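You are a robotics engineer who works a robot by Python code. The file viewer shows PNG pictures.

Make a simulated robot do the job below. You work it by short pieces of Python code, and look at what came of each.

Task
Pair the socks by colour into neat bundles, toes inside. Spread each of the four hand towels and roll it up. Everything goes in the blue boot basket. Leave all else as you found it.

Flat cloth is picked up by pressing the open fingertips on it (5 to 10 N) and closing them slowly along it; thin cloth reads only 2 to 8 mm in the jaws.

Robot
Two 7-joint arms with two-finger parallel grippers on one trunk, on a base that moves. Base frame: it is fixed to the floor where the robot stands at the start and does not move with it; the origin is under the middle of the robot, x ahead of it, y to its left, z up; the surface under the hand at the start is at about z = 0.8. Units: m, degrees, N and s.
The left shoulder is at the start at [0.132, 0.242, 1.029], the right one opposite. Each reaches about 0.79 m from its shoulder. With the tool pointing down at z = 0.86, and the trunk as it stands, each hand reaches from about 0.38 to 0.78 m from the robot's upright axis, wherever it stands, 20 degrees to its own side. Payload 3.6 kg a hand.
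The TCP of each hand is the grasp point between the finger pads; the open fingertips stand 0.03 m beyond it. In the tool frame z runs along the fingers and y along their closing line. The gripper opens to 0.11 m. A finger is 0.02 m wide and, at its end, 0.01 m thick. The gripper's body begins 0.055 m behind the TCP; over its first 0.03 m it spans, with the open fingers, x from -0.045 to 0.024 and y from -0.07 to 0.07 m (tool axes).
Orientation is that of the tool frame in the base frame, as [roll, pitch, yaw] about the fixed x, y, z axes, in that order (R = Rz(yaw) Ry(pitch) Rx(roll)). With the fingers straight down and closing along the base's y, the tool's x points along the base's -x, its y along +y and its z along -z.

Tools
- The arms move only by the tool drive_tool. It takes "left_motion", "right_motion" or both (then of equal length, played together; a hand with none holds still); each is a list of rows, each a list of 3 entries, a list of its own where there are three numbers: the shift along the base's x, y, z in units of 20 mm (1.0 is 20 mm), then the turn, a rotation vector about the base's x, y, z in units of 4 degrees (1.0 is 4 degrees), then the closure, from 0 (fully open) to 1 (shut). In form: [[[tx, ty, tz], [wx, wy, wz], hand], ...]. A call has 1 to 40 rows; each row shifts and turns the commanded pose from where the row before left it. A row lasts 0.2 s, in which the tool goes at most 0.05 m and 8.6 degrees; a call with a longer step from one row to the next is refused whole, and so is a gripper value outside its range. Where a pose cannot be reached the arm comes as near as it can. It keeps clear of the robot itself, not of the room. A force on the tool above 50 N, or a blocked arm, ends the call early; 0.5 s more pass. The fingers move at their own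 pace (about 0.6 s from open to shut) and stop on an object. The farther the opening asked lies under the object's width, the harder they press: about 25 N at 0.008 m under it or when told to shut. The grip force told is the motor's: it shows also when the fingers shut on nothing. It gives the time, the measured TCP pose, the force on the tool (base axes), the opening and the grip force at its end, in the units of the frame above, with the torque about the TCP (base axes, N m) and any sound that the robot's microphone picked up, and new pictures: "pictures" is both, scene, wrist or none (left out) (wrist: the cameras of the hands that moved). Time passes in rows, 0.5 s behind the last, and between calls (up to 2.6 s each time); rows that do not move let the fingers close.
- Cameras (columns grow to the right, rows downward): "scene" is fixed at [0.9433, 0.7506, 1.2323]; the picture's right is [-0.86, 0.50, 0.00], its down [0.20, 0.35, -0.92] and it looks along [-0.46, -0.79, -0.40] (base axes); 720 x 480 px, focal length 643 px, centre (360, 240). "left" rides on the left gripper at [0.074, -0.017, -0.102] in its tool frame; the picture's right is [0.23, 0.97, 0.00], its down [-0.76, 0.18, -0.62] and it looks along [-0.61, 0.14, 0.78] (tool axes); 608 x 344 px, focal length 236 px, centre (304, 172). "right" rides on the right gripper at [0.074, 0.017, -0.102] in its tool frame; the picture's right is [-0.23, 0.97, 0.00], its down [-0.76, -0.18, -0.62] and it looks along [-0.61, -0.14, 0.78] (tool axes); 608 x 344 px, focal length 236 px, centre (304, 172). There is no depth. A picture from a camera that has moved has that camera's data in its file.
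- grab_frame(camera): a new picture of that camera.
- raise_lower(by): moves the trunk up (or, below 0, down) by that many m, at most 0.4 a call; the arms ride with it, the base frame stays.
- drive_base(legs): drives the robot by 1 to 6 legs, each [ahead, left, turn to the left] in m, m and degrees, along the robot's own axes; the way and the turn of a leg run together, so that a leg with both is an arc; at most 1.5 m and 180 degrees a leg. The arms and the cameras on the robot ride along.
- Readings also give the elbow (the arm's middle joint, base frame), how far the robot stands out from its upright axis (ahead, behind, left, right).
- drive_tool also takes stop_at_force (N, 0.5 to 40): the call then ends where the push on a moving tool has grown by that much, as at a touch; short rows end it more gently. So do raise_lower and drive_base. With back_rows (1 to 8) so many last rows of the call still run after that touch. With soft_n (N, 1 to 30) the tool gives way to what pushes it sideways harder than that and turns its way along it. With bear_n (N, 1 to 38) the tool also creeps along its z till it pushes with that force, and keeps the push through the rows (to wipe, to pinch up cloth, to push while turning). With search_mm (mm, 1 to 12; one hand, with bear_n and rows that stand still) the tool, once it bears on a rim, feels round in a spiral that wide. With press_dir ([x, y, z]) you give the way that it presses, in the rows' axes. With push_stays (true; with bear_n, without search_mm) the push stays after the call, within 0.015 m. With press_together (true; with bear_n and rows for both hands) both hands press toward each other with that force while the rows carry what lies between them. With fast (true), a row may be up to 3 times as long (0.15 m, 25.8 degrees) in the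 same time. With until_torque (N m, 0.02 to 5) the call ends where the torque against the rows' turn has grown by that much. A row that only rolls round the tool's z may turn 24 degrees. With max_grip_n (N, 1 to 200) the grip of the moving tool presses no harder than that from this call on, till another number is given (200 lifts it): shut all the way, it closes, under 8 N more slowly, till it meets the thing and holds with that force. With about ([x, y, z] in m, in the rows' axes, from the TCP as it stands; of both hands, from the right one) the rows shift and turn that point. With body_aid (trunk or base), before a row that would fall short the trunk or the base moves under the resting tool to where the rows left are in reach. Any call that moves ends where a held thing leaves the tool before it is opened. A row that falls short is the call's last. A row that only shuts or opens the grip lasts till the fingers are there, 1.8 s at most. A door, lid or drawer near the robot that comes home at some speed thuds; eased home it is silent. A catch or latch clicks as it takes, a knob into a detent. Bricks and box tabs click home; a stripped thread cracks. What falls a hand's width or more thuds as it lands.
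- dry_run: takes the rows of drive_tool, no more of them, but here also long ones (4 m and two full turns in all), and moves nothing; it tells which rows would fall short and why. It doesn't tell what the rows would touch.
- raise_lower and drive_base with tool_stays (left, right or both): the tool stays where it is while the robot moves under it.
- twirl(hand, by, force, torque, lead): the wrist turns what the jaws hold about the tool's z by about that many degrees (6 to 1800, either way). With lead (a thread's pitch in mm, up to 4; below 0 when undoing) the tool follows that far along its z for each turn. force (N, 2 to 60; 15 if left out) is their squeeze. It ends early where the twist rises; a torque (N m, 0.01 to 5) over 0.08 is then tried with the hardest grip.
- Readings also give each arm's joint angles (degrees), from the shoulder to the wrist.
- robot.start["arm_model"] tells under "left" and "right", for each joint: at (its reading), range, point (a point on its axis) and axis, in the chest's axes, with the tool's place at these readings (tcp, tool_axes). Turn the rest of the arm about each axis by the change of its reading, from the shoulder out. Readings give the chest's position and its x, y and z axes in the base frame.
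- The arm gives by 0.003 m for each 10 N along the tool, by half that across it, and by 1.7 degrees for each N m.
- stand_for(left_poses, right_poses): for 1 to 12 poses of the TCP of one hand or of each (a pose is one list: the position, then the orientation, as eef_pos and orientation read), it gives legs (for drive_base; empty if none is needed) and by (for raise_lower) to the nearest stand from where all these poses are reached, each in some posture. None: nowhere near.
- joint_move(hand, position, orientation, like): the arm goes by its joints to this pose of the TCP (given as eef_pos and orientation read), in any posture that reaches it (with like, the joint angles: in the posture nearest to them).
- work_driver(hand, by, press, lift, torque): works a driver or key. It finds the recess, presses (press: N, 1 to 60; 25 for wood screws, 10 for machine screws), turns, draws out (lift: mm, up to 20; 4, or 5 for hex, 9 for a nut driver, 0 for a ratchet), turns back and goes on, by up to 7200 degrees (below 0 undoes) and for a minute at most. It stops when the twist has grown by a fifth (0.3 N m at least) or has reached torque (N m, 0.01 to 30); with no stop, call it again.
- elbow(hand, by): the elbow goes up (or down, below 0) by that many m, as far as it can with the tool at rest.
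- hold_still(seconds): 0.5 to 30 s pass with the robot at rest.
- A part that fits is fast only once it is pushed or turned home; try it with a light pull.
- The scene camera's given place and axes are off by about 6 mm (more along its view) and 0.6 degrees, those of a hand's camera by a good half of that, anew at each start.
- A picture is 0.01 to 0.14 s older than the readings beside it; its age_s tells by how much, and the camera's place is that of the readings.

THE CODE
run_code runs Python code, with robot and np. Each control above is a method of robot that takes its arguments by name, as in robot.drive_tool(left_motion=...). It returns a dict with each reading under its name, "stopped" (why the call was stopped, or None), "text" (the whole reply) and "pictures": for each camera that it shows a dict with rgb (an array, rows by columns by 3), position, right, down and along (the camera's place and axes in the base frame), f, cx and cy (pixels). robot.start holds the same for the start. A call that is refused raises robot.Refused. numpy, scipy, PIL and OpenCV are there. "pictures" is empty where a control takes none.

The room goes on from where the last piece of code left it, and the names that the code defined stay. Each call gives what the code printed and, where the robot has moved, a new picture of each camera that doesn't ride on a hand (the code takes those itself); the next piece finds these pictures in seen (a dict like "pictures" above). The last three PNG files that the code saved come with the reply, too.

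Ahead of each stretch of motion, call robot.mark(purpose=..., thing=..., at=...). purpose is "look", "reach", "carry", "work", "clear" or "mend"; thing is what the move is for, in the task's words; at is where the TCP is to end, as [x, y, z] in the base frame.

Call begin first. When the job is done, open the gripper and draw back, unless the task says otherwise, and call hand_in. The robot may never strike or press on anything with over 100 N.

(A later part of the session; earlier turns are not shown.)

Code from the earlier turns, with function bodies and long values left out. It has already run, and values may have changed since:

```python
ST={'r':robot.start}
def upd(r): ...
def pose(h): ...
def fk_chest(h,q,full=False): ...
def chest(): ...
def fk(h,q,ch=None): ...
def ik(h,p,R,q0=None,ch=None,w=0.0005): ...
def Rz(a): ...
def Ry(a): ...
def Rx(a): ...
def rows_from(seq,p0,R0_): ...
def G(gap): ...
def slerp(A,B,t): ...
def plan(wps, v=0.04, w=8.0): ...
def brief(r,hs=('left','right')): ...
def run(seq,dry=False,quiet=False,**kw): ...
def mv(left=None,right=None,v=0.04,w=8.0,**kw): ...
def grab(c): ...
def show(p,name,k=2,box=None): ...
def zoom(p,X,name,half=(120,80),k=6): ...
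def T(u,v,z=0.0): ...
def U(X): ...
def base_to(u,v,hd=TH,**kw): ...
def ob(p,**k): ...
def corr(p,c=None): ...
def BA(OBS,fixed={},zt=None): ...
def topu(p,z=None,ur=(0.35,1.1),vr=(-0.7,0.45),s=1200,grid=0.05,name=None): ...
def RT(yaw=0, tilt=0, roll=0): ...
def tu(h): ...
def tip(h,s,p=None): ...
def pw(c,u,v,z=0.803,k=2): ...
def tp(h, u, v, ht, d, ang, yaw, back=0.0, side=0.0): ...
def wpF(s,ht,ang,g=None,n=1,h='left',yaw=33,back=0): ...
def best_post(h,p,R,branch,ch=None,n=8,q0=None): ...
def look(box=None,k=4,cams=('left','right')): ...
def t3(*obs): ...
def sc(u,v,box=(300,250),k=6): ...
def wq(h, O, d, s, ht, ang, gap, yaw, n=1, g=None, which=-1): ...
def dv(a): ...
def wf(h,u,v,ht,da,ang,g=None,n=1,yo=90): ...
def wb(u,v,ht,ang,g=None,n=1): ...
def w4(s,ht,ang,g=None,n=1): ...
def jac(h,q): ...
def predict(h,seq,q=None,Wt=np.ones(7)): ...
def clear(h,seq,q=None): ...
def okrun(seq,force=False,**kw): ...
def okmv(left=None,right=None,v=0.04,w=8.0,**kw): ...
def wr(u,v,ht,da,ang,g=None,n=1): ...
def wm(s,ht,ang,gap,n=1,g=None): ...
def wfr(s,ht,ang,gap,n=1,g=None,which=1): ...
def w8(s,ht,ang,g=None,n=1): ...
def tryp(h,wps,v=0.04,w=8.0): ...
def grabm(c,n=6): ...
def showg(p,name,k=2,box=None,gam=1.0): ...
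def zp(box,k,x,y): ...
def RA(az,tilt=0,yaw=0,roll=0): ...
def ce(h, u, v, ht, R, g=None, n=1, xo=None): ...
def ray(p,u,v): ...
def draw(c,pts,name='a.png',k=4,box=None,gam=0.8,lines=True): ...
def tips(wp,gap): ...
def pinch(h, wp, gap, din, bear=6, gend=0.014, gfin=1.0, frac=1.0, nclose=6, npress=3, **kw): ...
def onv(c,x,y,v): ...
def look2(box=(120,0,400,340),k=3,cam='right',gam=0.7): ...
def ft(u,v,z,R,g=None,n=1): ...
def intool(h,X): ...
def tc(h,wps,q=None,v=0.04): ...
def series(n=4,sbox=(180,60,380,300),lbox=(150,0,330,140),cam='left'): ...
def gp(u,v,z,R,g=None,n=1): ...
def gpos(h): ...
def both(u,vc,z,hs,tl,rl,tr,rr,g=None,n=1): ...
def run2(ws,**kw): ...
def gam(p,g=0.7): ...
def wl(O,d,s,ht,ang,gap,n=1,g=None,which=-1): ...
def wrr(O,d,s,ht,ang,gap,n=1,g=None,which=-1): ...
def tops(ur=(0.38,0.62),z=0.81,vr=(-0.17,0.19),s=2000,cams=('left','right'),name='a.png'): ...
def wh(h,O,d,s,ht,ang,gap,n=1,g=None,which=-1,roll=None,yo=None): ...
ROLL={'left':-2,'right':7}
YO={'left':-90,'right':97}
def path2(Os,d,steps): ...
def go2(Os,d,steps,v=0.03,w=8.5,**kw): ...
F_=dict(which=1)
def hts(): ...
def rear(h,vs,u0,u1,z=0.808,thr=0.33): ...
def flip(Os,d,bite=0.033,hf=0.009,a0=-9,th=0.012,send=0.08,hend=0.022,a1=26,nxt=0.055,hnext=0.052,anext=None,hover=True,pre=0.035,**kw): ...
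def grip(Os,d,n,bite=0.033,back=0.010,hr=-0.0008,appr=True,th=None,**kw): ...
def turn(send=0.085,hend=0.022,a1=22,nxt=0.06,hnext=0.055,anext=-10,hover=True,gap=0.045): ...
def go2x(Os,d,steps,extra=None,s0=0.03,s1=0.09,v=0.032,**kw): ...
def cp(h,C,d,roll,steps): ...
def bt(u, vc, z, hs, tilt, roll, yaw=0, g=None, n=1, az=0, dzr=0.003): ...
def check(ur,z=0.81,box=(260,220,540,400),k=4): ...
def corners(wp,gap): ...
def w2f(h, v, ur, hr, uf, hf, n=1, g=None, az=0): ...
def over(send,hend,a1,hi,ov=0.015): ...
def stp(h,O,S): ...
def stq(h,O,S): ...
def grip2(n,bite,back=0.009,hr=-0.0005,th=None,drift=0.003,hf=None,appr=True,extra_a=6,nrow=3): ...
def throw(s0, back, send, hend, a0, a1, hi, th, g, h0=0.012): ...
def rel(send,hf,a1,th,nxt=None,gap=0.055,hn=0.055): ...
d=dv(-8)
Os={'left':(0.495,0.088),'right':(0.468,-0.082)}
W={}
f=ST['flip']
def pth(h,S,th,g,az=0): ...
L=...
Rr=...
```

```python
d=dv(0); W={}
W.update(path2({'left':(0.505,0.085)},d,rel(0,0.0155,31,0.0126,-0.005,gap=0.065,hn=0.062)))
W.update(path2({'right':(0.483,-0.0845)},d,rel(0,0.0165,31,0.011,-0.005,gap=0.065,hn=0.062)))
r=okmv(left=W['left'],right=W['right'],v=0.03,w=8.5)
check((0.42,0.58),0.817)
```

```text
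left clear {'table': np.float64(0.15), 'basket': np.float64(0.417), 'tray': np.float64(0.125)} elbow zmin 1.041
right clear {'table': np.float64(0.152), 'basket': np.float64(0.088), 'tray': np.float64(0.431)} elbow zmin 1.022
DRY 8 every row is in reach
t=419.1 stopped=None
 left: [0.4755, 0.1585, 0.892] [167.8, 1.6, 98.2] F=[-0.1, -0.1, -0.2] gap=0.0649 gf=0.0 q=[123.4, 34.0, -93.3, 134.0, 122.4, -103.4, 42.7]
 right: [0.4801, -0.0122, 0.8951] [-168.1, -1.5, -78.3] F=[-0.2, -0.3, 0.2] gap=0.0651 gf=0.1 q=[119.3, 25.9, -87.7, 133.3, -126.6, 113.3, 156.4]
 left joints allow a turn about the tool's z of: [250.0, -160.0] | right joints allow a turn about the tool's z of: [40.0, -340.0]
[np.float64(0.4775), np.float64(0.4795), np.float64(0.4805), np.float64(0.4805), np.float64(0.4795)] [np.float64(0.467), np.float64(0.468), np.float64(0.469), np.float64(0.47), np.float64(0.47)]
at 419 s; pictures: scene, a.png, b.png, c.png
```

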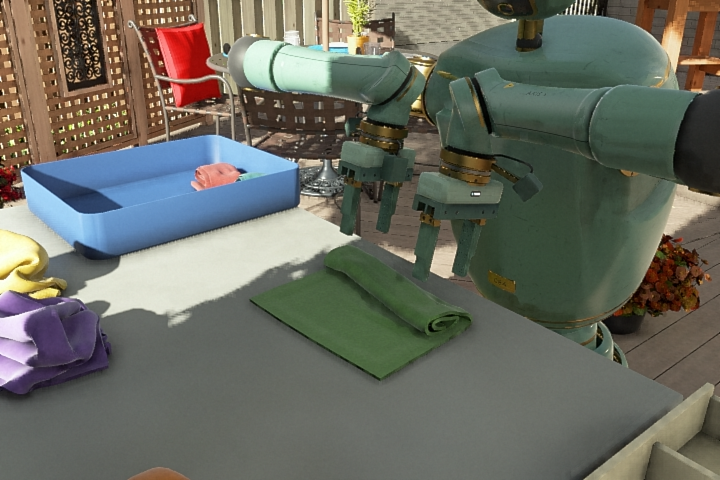

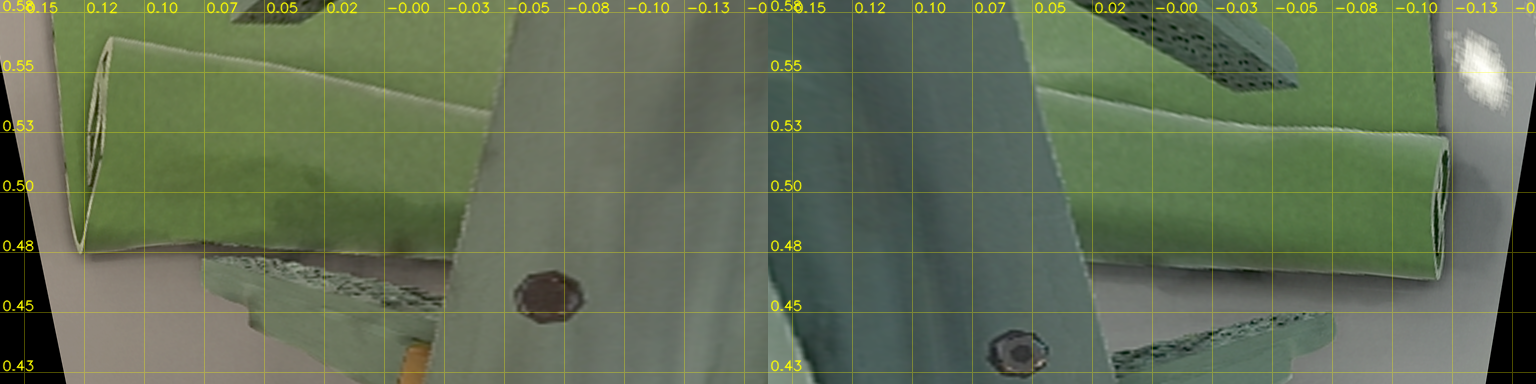

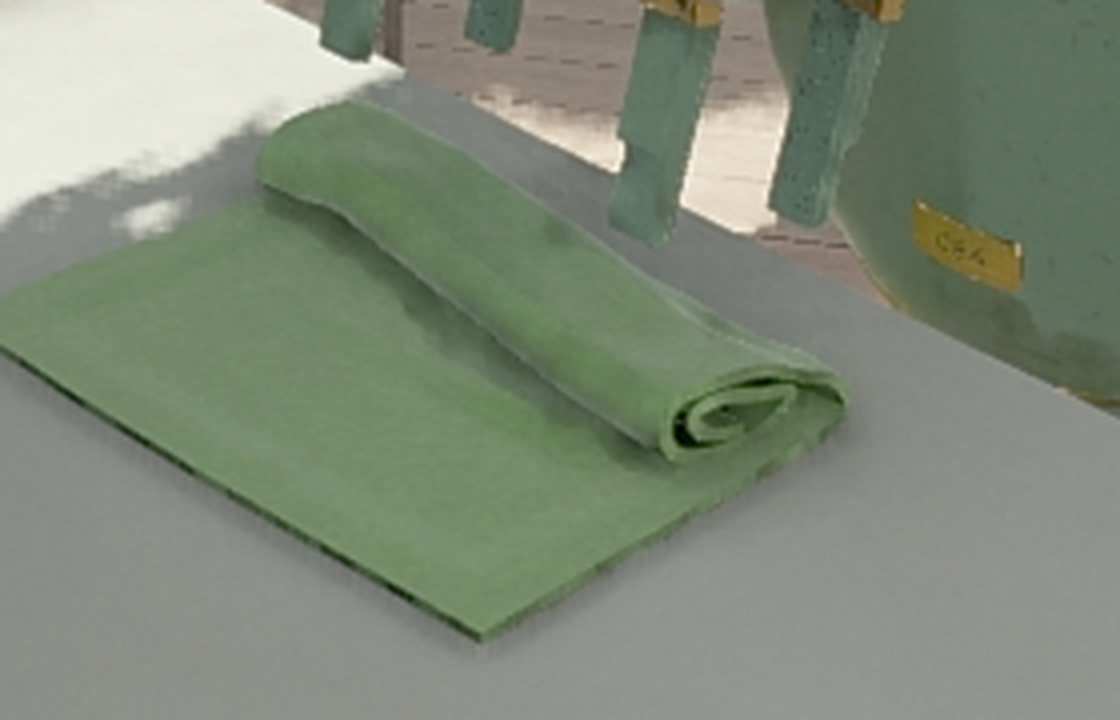

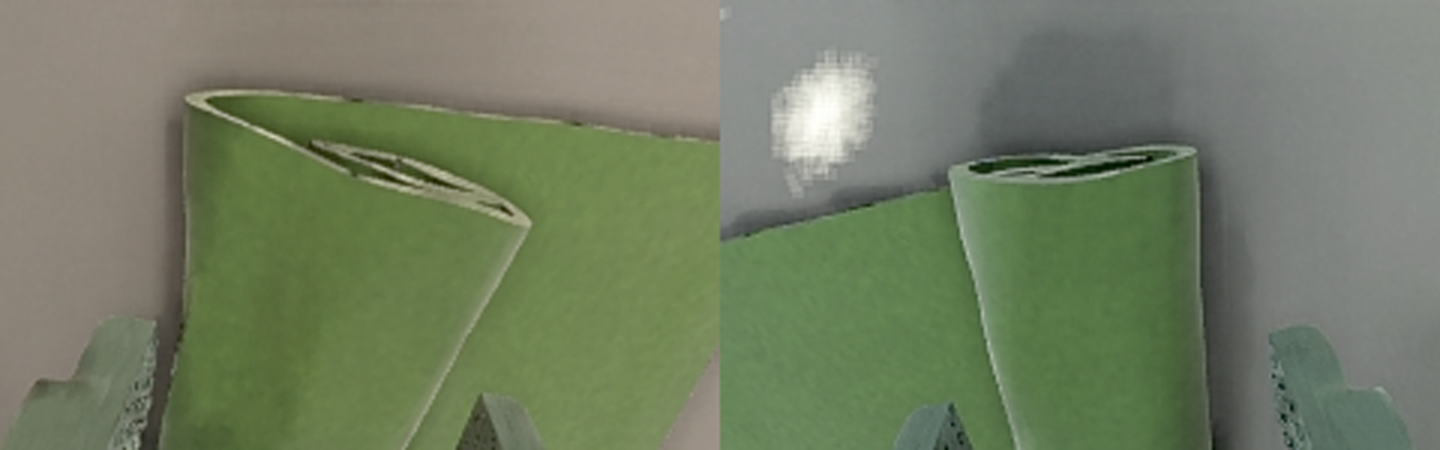

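```python
print(pw('scene',380.5,378.5,0.803,1),pw('scene',250,299.5,0.803,1))
ROLL['left']=0
W=[w2f('left',0.085,0.572,0.046,0.590,0.043,2),w2f('left',0.085,0.577,0.016,0.592,0.013,2),w2f('left',0.085,0.577,0.0052,0.592,0.0007,2)]
for t in (0.15,0.4,0.7,1.0):
    W.append(w2f('left',0.085,0.577-t*0.045,0.0052,0.592,0.0007,2))
robot.mark(purpose='mend',thing='green hand towel',at=list(W[-1][0]))
r=okmv(left=W,v=0.035)
hts()
check((0.42,0.62),0.817)
```

```text
[0.64722991 0.15123187 0.803     ] [ 0.66822094 -0.10183456  0.803     ]
left clear {'table': np.float64(0.161), 'basket': np.float64(0.418), 'tray': np.float64(0.124)} elbow zmin 1.04
DRY 15 every row is in reach
t=422.3 stopped=None
 left: [0.5459, 0.1685, 0.8346] [-176.2, -0.6, 98.9] F=[1.0, 0.2, 2.1] gap=0.0603 gf=0.3 q=[111.7, 29.9, -94.5, 108.1, 129.1, -106.3, 22.2]
 left joints allow a turn about the tool's z of: [230.0, -190.0]
left rear [0.5329 0.0851 0.0057] front [0.5931 0.0855 0.0017]
right rear [ 0.4473 -0.0863  0.055 ] front [ 0.5109 -0.0825  0.0682]
[np.float64(0.4615), np.float64(0.4605), np.float64(0.4605), np.float64(0.462), np.float64(0.461)] [np.float64(0.4605), np.float64(0.4605), np.float64(0.461), np.float64(0.461), np.float64(0.461)]
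at 422 s; pictures: scene, a.png, b.png, c.png
```

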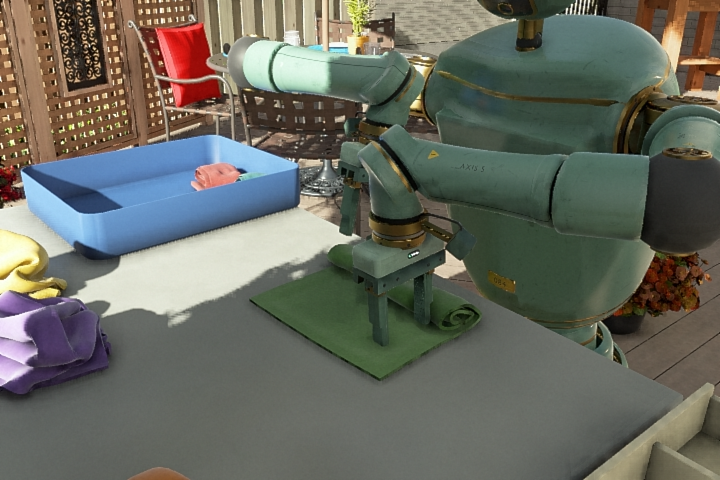

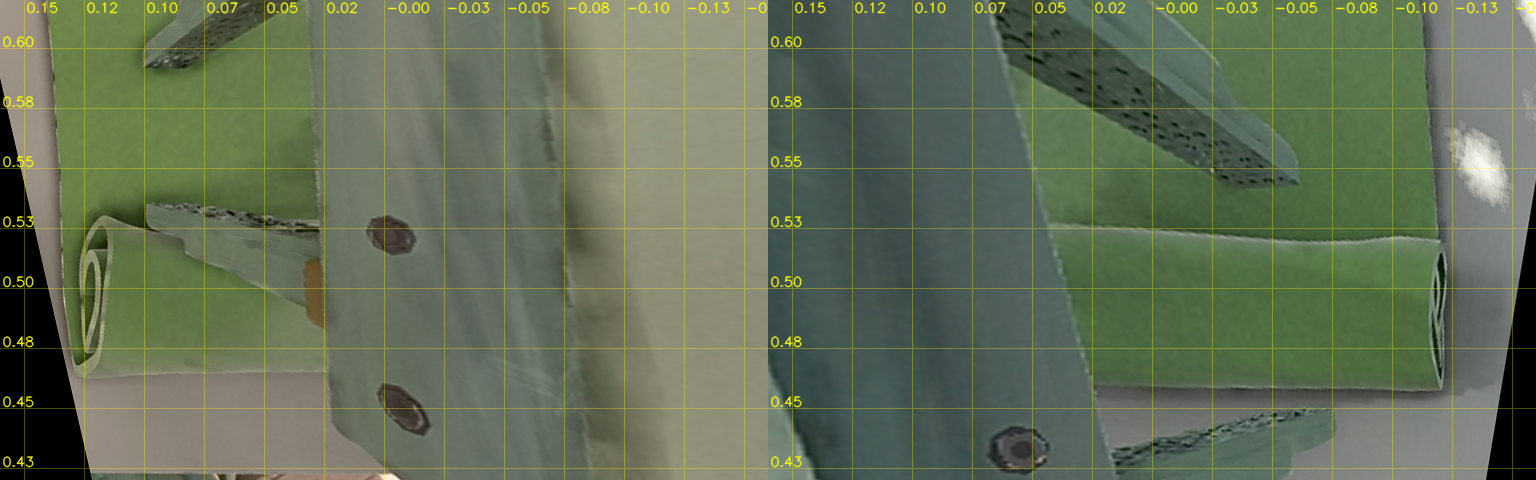

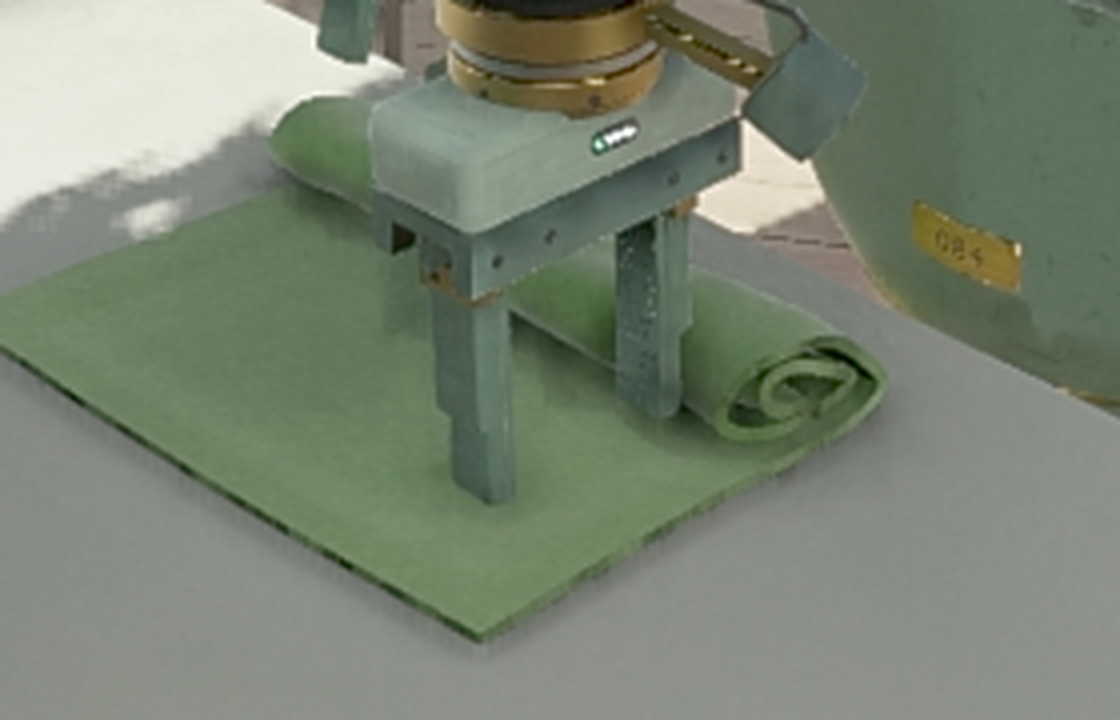

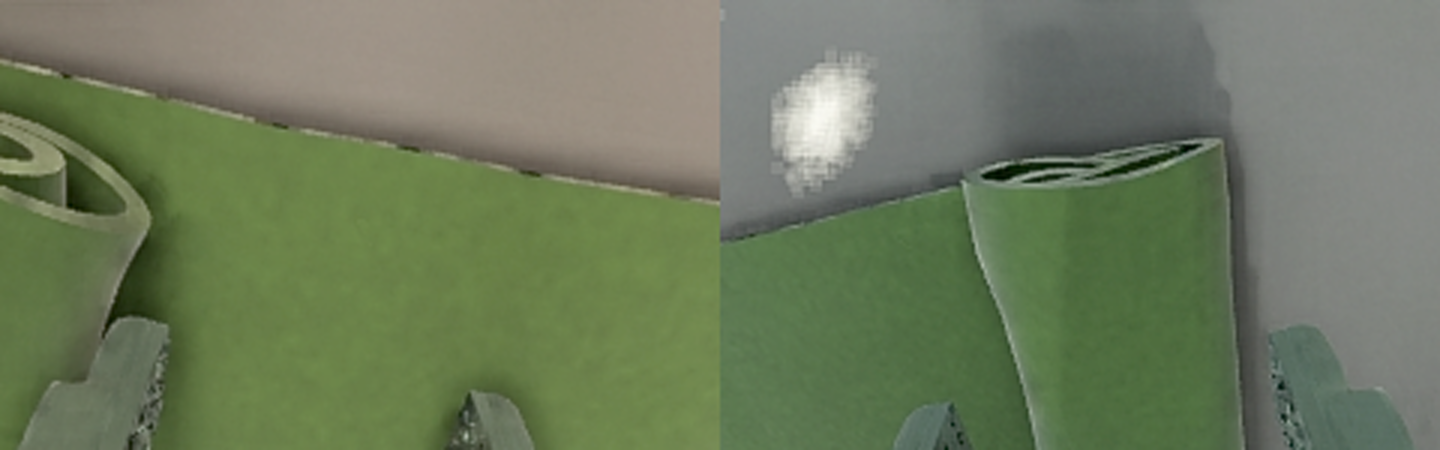

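```python
d=dv(0); ROLL.update(left=0,right=-1); YO.update(left=-90,right=92)
Os={'left':(0.462,0.090),'right':(0.460,-0.080)}
W={}
for h,b,dz,hf,th_ in (('left',0.049,-0.0005,0.0125,0.017),('right',0.048,0.0008,0.0135,0.017)):
    W.update(path2({h:Os[h]},d,grip2(5,b,hr=-0.0007+dz,hf=hf,th=th_,extra_a=9,back=0.009,appr=False)))
    ap=path2({h:Os[h]},d,[(b+0.001,hf+0.040,-14,0.062,2,F_)])[h]
    if h=='left': pre=[w2f('left',0.086,0.535,0.046,0.593,0.048,2)]
    else: pre=path2({h:Os[h]},d,[(b+0.001,hf+0.050,-13,0.063,2,F_)])[h]
    W[h]=pre+ap+W[h]
robot.mark(purpose='work',thing='green hand towel',at=list(W['right'][-1][0]))
r=okmv(left=W['left'],right=W['right'],v=0.03,w=8.5)
hts()
check((0.42,0.58),0.817)
```

```text
left clear {'table': np.float64(0.152), 'basket': np.float64(0.42), 'tray': np.float64(0.136)} elbow zmin 1.056
right clear {'table': np.float64(0.156), 'basket': np.float64(0.115), 'tray': np.float64(0.427)} elbow zmin 1.051
DRY 15 every row is in reach
t=426.1 stopped=None
 left: [0.4674, 0.1608, 0.8398] [157.3, 0.0, 98.6] F=[-1.3, -1.3, 7.4] gap=0.013 gf=14.5 q=[117.6, 31.0, -101.6, 142.0, 102.3, -106.8, 56.8]
 right: [0.4908, -0.0054, 0.8438] [-157.2, -1.6, -79.4] F=[0.6, -0.2, 5.8] gap=0.0128 gf=11.4 q=[116.1, 22.7, -98.6, 137.3, -145.9, 111.2, 166.6]
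 left joints allow a turn about the tool's z of: [250.0, -120.0] | right joints allow a turn about the tool's z of: [20.0, -360.0]
left rear [0.4918 0.0891 0.0086] front [0.5038 0.0891 0.0136]
right rear [ 0.4902 -0.0794  0.0097] front [ 0.502  -0.0788  0.0146]
[np.float64(0.487), np.float64(0.484), np.float64(0.492), np.float64(0.497), np.float64(0.5005)] [np.float64(0.513), np.float64(0.486), np.float64(0.4915), np.float64(0.4855), np.float64(0.498)]
at 426 s; pictures: scene, a.png, b.png, c.png
```

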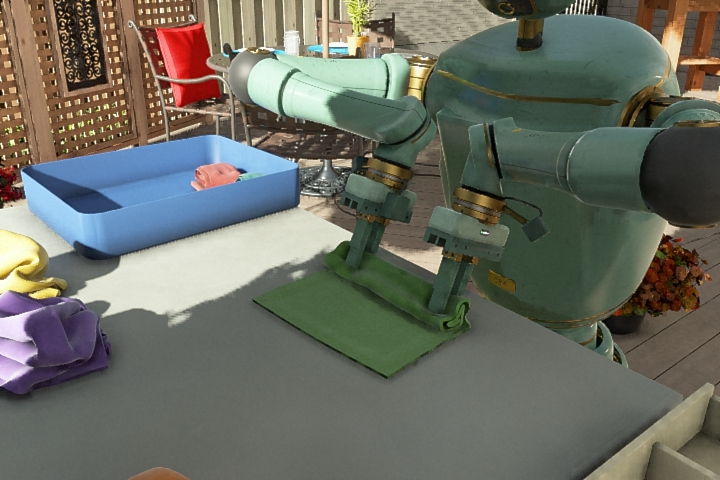

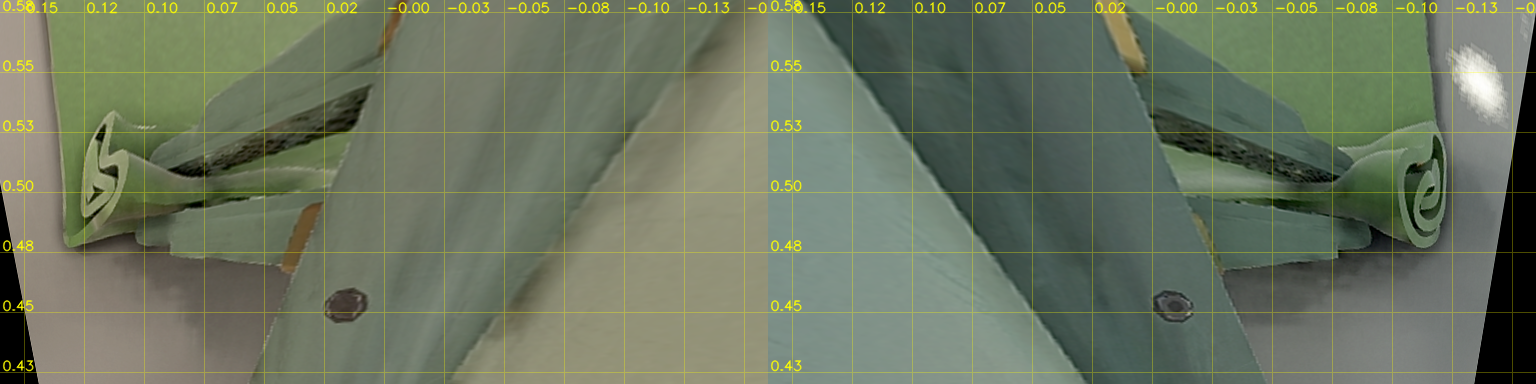

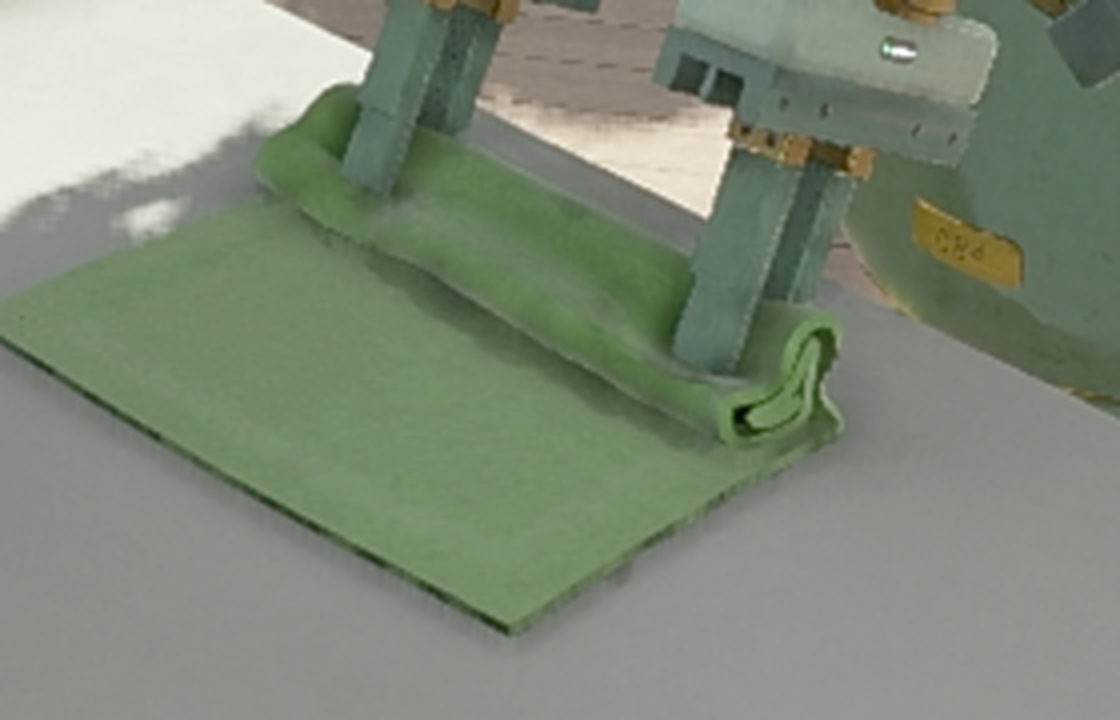

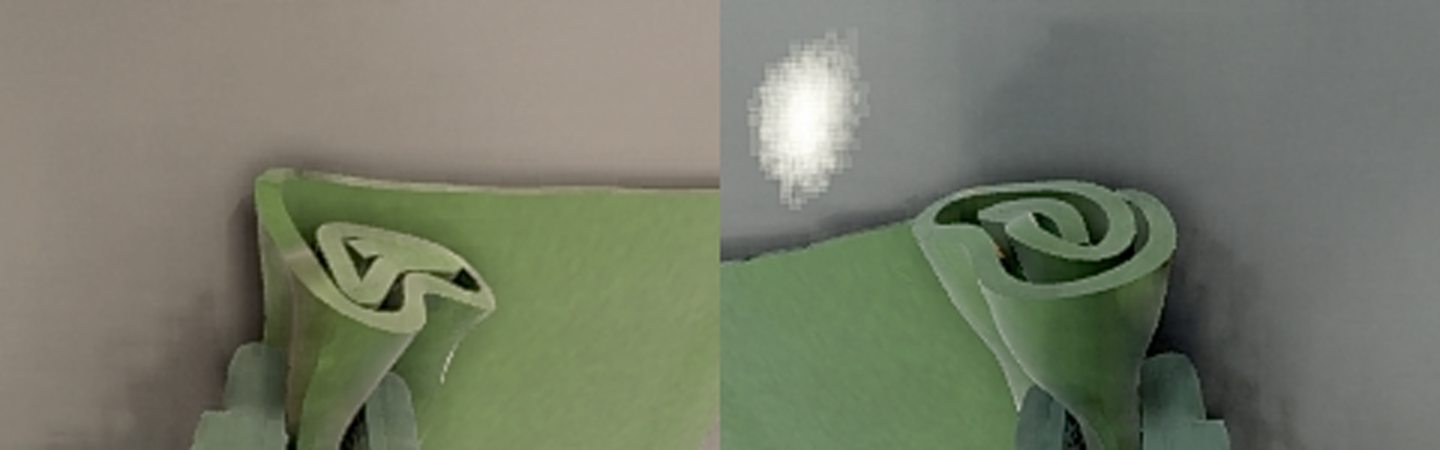

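```python
def piv(u0,F,bk,a0,hend=0.019,a1=32,ext=0.003):
    # u0: tips now, F: the roll's front edge, bk: how far the towel is drawn in
    st=F-u0; b=u0-bk; e=F-bk+ext; hi=st+0.002
    return [(u0-0.55*bk,0.015,a0+0.2*(a1-a0),2),(b,0.018+0.15*(hi-0.018),a0+0.45*(a1-a0),2),(b+0.04*(e-b),hi,a0+0.7*(a1-a0),2),(b+0.24*(e-b),hi-0.001,a0+0.92*(a1-a0),2),(b+0.6*(e-b),0.5*(hi+hend),a1-1,1),(e,hend,a1,2)]
f=ST['flip']; ROLL.update(left=-1,right=-1); YO.update(right=90)
L=pth('left',[(u,0.089,h,a,-90,n) for u,h,a,n in piv(0.498,0.529,0.03,-22,0.020)],0.013,f['g'])
Rr=pth('right',[(u,-0.079,h,a,91,n) for u,h,a,n in piv(0.496,0.524,0.03,-22,0.021,ext=0.007)],0.013,f['g'])
r=okmv(left=L,right=Rr,v=0.03,w=8.5)
hts()
check((0.42,0.58),0.817)
```

```text
left clear {'table': np.float64(0.148), 'basket': np.float64(0.421), 'tray': np.float64(0.128)} elbow zmin 1.044
right clear {'table': np.float64(0.152), 'basket': np.float64(0.092), 'tray': np.float64(0.425)} elbow zmin 1.026
DRY 11 every row is in reach
t=428.7 stopped=None
 left: [0.5, 0.1661, 0.8458] [-147.7, 1.4, 98.7] F=[0.2, -2.8, 4.4] gap=0.0124 gf=9.9 q=[112.5, 28.3, -99.2, 98.0, 160.6, -113.7, 15.5]
 right: [0.5232, -0.0014, 0.85] [147.8, -0.5, -80.4] F=[-2.4, 1.5, 2.6] gap=0.0126 gf=11.0 q=[107.9, 21.4, -92.4, 93.9, -101.9, 121.5, 121.2]
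 left joints allow a turn about the tool's z of: [210.0, -170.0] | right joints allow a turn about the tool's z of: [50.0, -290.0]
left rear [0.4979 0.0889 0.0228] front [0.5084 0.0887 0.0161]
right rear [ 0.4958 -0.0802  0.024 ] front [ 0.5065 -0.0801  0.0173]
[np.float64(0.4705), np.float64(0.4725), np.float64(0.4705), np.float64(0.469), np.float64(0.469)] [np.float64(0.4855), np.float64(0.4745), np.float64(0.481), np.float64(0.4875), np.float64(0.4915)]
at 429 s; pictures: scene, a.png, b.png, c.png
```

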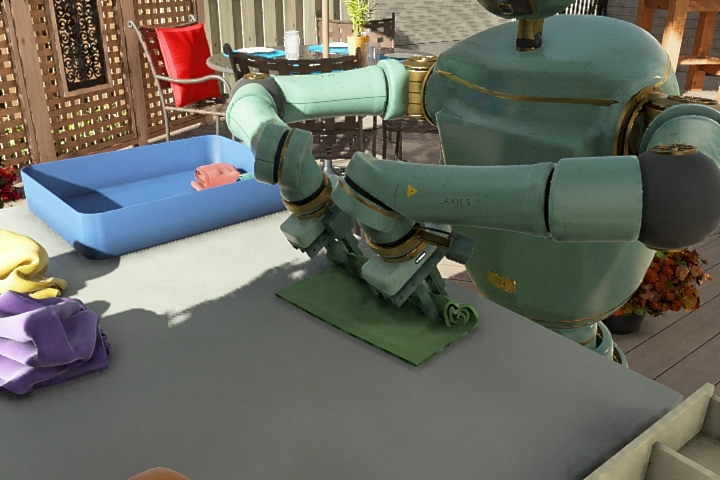

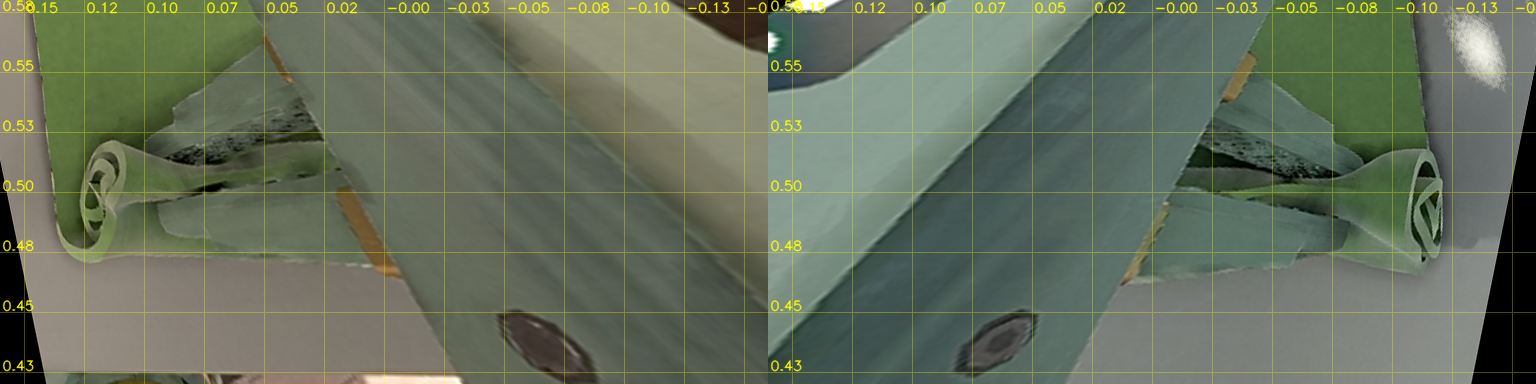

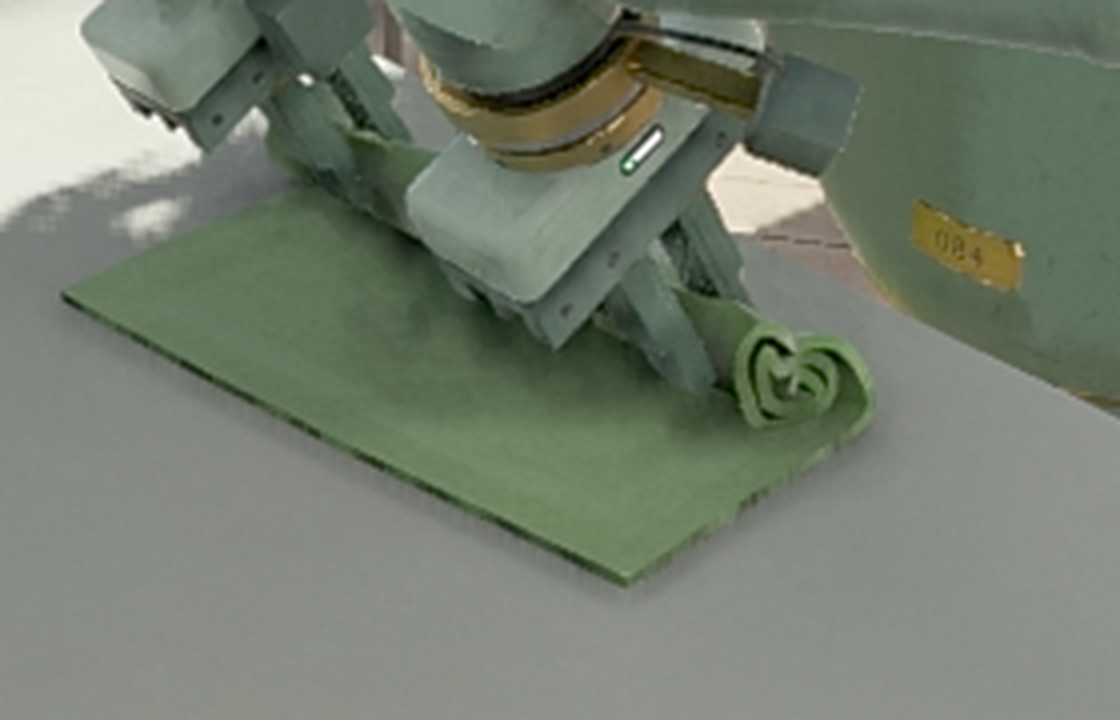

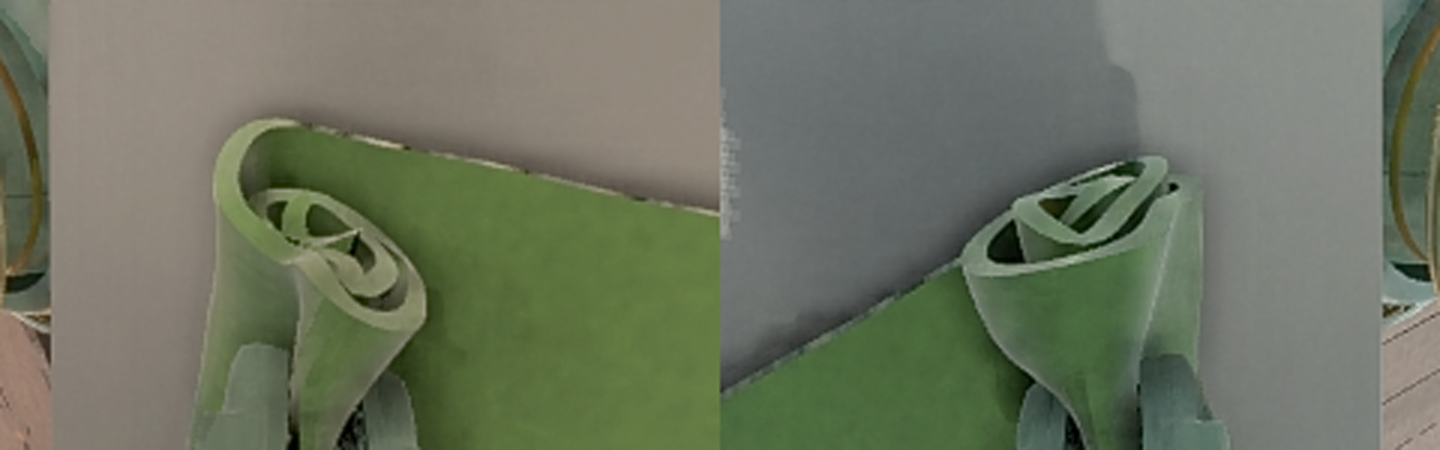

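```python
W={}
W.update(path2({'left':(0.503,0.089)},d,rel(0,0.0175,31,0.0126,-0.003,gap=0.07,hn=0.064)))
W.update(path2({'right':(0.501,-0.080)},d,rel(0,0.0185,31,0.0126,-0.003,gap=0.07,hn=0.064)))
r=okmv(left=W['left'],right=W['right'],v=0.03,w=8.5)
check((0.44,0.65),0.817)
```

```text
left clear {'table': np.float64(0.151), 'basket': np.float64(0.423), 'tray': np.float64(0.129)} elbow zmin 1.046
right clear {'table': np.float64(0.155), 'basket': np.float64(0.094), 'tray': np.float64(0.427)} elbow zmin 1.027
DRY 8 every row is in reach
t=430.8 stopped=None
 left: [0.4754, 0.1629, 0.8925] [168.0, 1.2, 98.7] F=[0.4, -0.5, -0.5] gap=0.0699 gf=0.1 q=[124.4, 34.6, -93.8, 134.2, 123.2, -103.4, 42.4]
 right: [0.4987, -0.0048, 0.8959] [-167.7, -0.8, -81.6] F=[-0.1, 0.1, 0.0] gap=0.0695 gf=0.1 q=[120.1, 25.6, -88.9, 129.5, -126.4, 112.0, 157.0]
 left joints allow a turn about the tool's z of: [250.0, -160.0] | right joints allow a turn about the tool's z of: [40.0, -340.0]
[np.float64(0.4755), np.float64(0.4765), np.float64(0.4775), np.float64(0.478), np.float64(0.4775)] [np.float64(0.4775), np.float64(0.4765), np.float64(0.478), np.float64(0.4795), np.float64(0.4815)]
at 431 s; pictures: scene, a.png, b.png, c.png
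```

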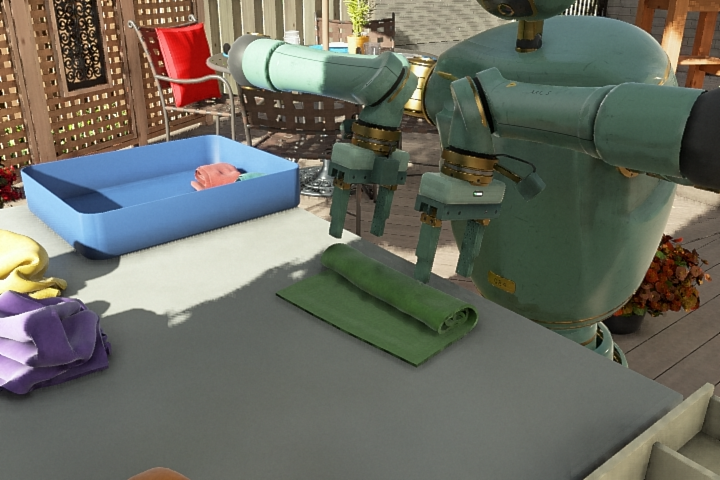

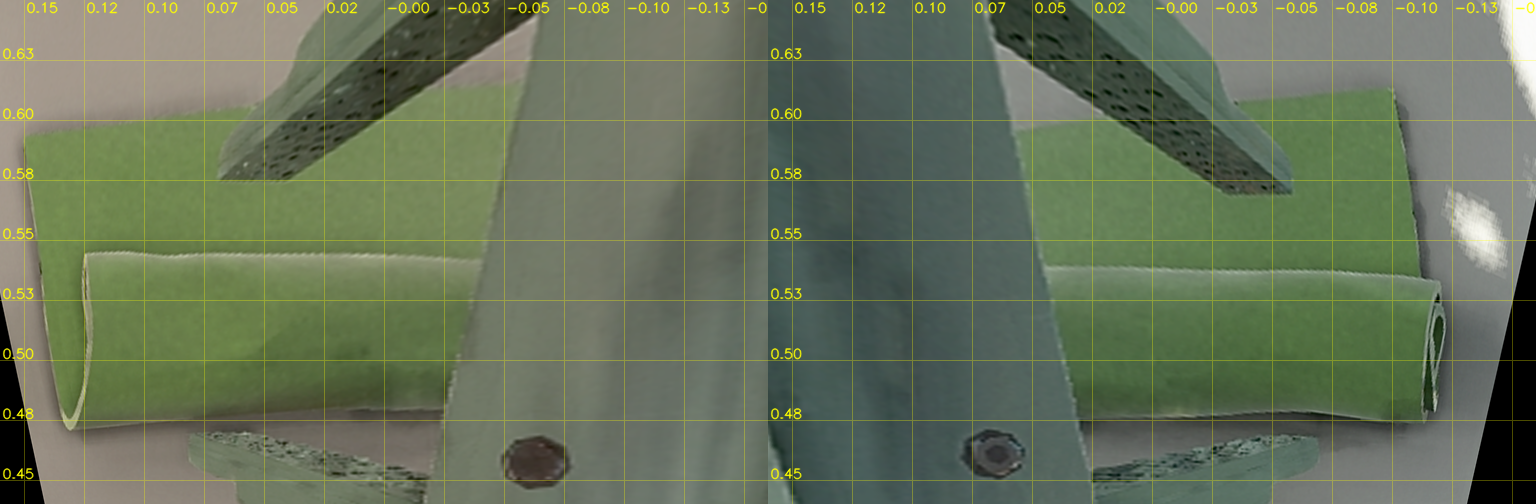

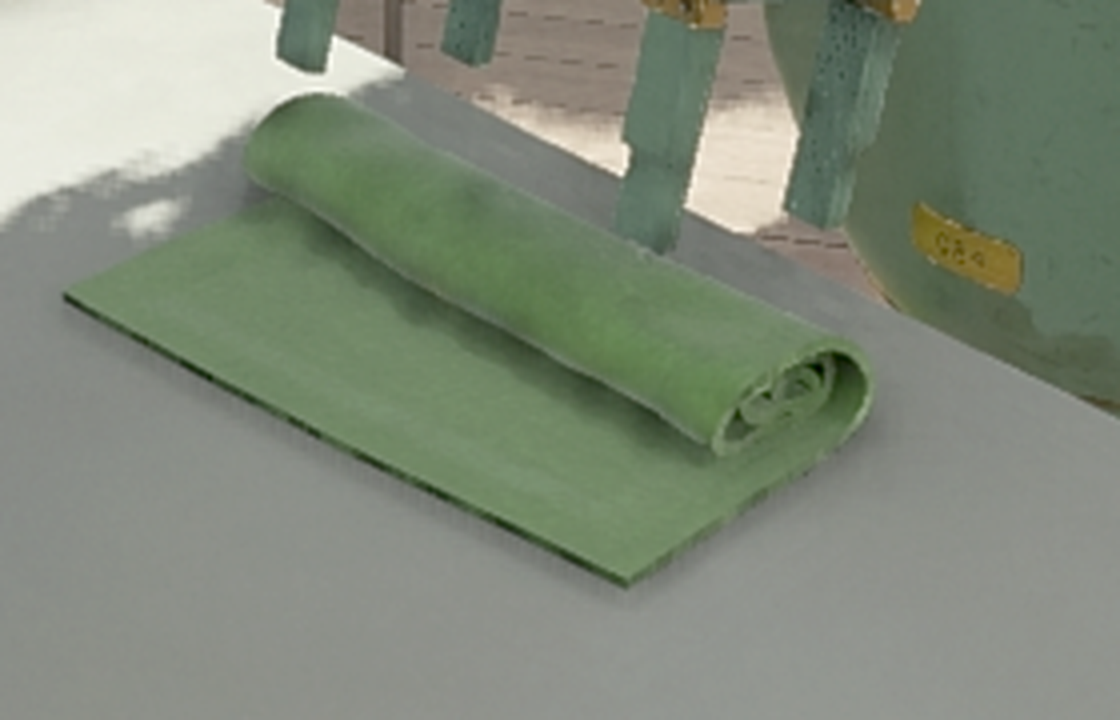

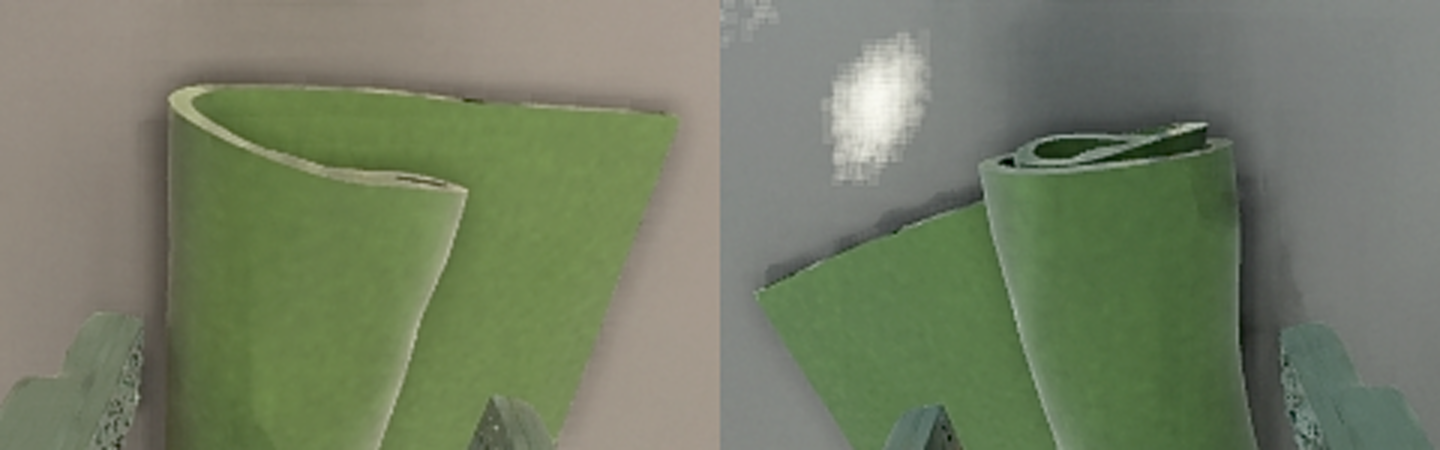

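```python
d=dv(0); ROLL.update(left=0,right=-1); YO.update(left=-90,right=92)
Os={'left':(0.4775,0.088),'right':(0.478,-0.078)}
W={}
for h,b,dz,hf,th_ in (('left',0.054,-0.0005,0.0135,0.018),('right',0.049,0.0008,0.0150,0.018)):
    W.update(path2({h:Os[h]},d,grip2(5,b,hr=-0.0007+dz,hf=hf,th=th_,extra_a=9,back=0.009,appr=False)))
    W[h]=path2({h:Os[h]},d,[(b+0.001,hf+0.036,-14,0.067,1,F_)])[h]+W[h]
robot.mark(purpose='work',thing='green hand towel',at=list(W['right'][-1][0]))
r=okmv(left=W['left'],right=W['right'],v=0.03,w=8.5)
hts()
check((0.44,0.64),0.817)
```

```text
left clear {'table': np.float64(0.153), 'basket': np.float64(0.418), 'tray': np.float64(0.139)} elbow zmin 1.061
right clear {'table': np.float64(0.156), 'basket': np.float64(0.118), 'tray': np.float64(0.425)} elbow zmin 1.056
DRY 11 every row is in reach
t=434.1 stopped=None
 left: [0.4886, 0.1631, 0.8394] [157.5, -0.3, 98.5] F=[-0.4, -1.9, 1.0] gap=0.0176 gf=18.8 q=[117.9, 31.6, -101.4, 138.1, 102.0, -104.9, 51.5]
 right: [0.5087, -0.0006, 0.8433] [-156.1, -2.1, -79.7] F=[0.2, 1.0, 1.1] gap=0.0158 gf=14.7 q=[117.4, 22.6, -99.7, 134.5, -145.6, 109.5, 165.2]
 left joints allow a turn about the tool's z of: [230.0, -120.0] | right joints allow a turn about the tool's z of: [20.0, -360.0]
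left rear [0.5108 0.0884 0.0073] front [0.5271 0.0883 0.0141]
right rear [ 0.5079 -0.0776  0.0087] front [ 0.5223 -0.077   0.0151]
[np.float64(0.502), np.float64(0.4985), np.float64(0.5035), np.float64(0.5145), np.float64(0.5165)] [np.float64(0.5075), np.float64(0.5055), np.float64(0.5085), np.float64(0.5005), np.float64(0.513)]
at 434 s; pictures: scene, a.png, b.png, c.png
```

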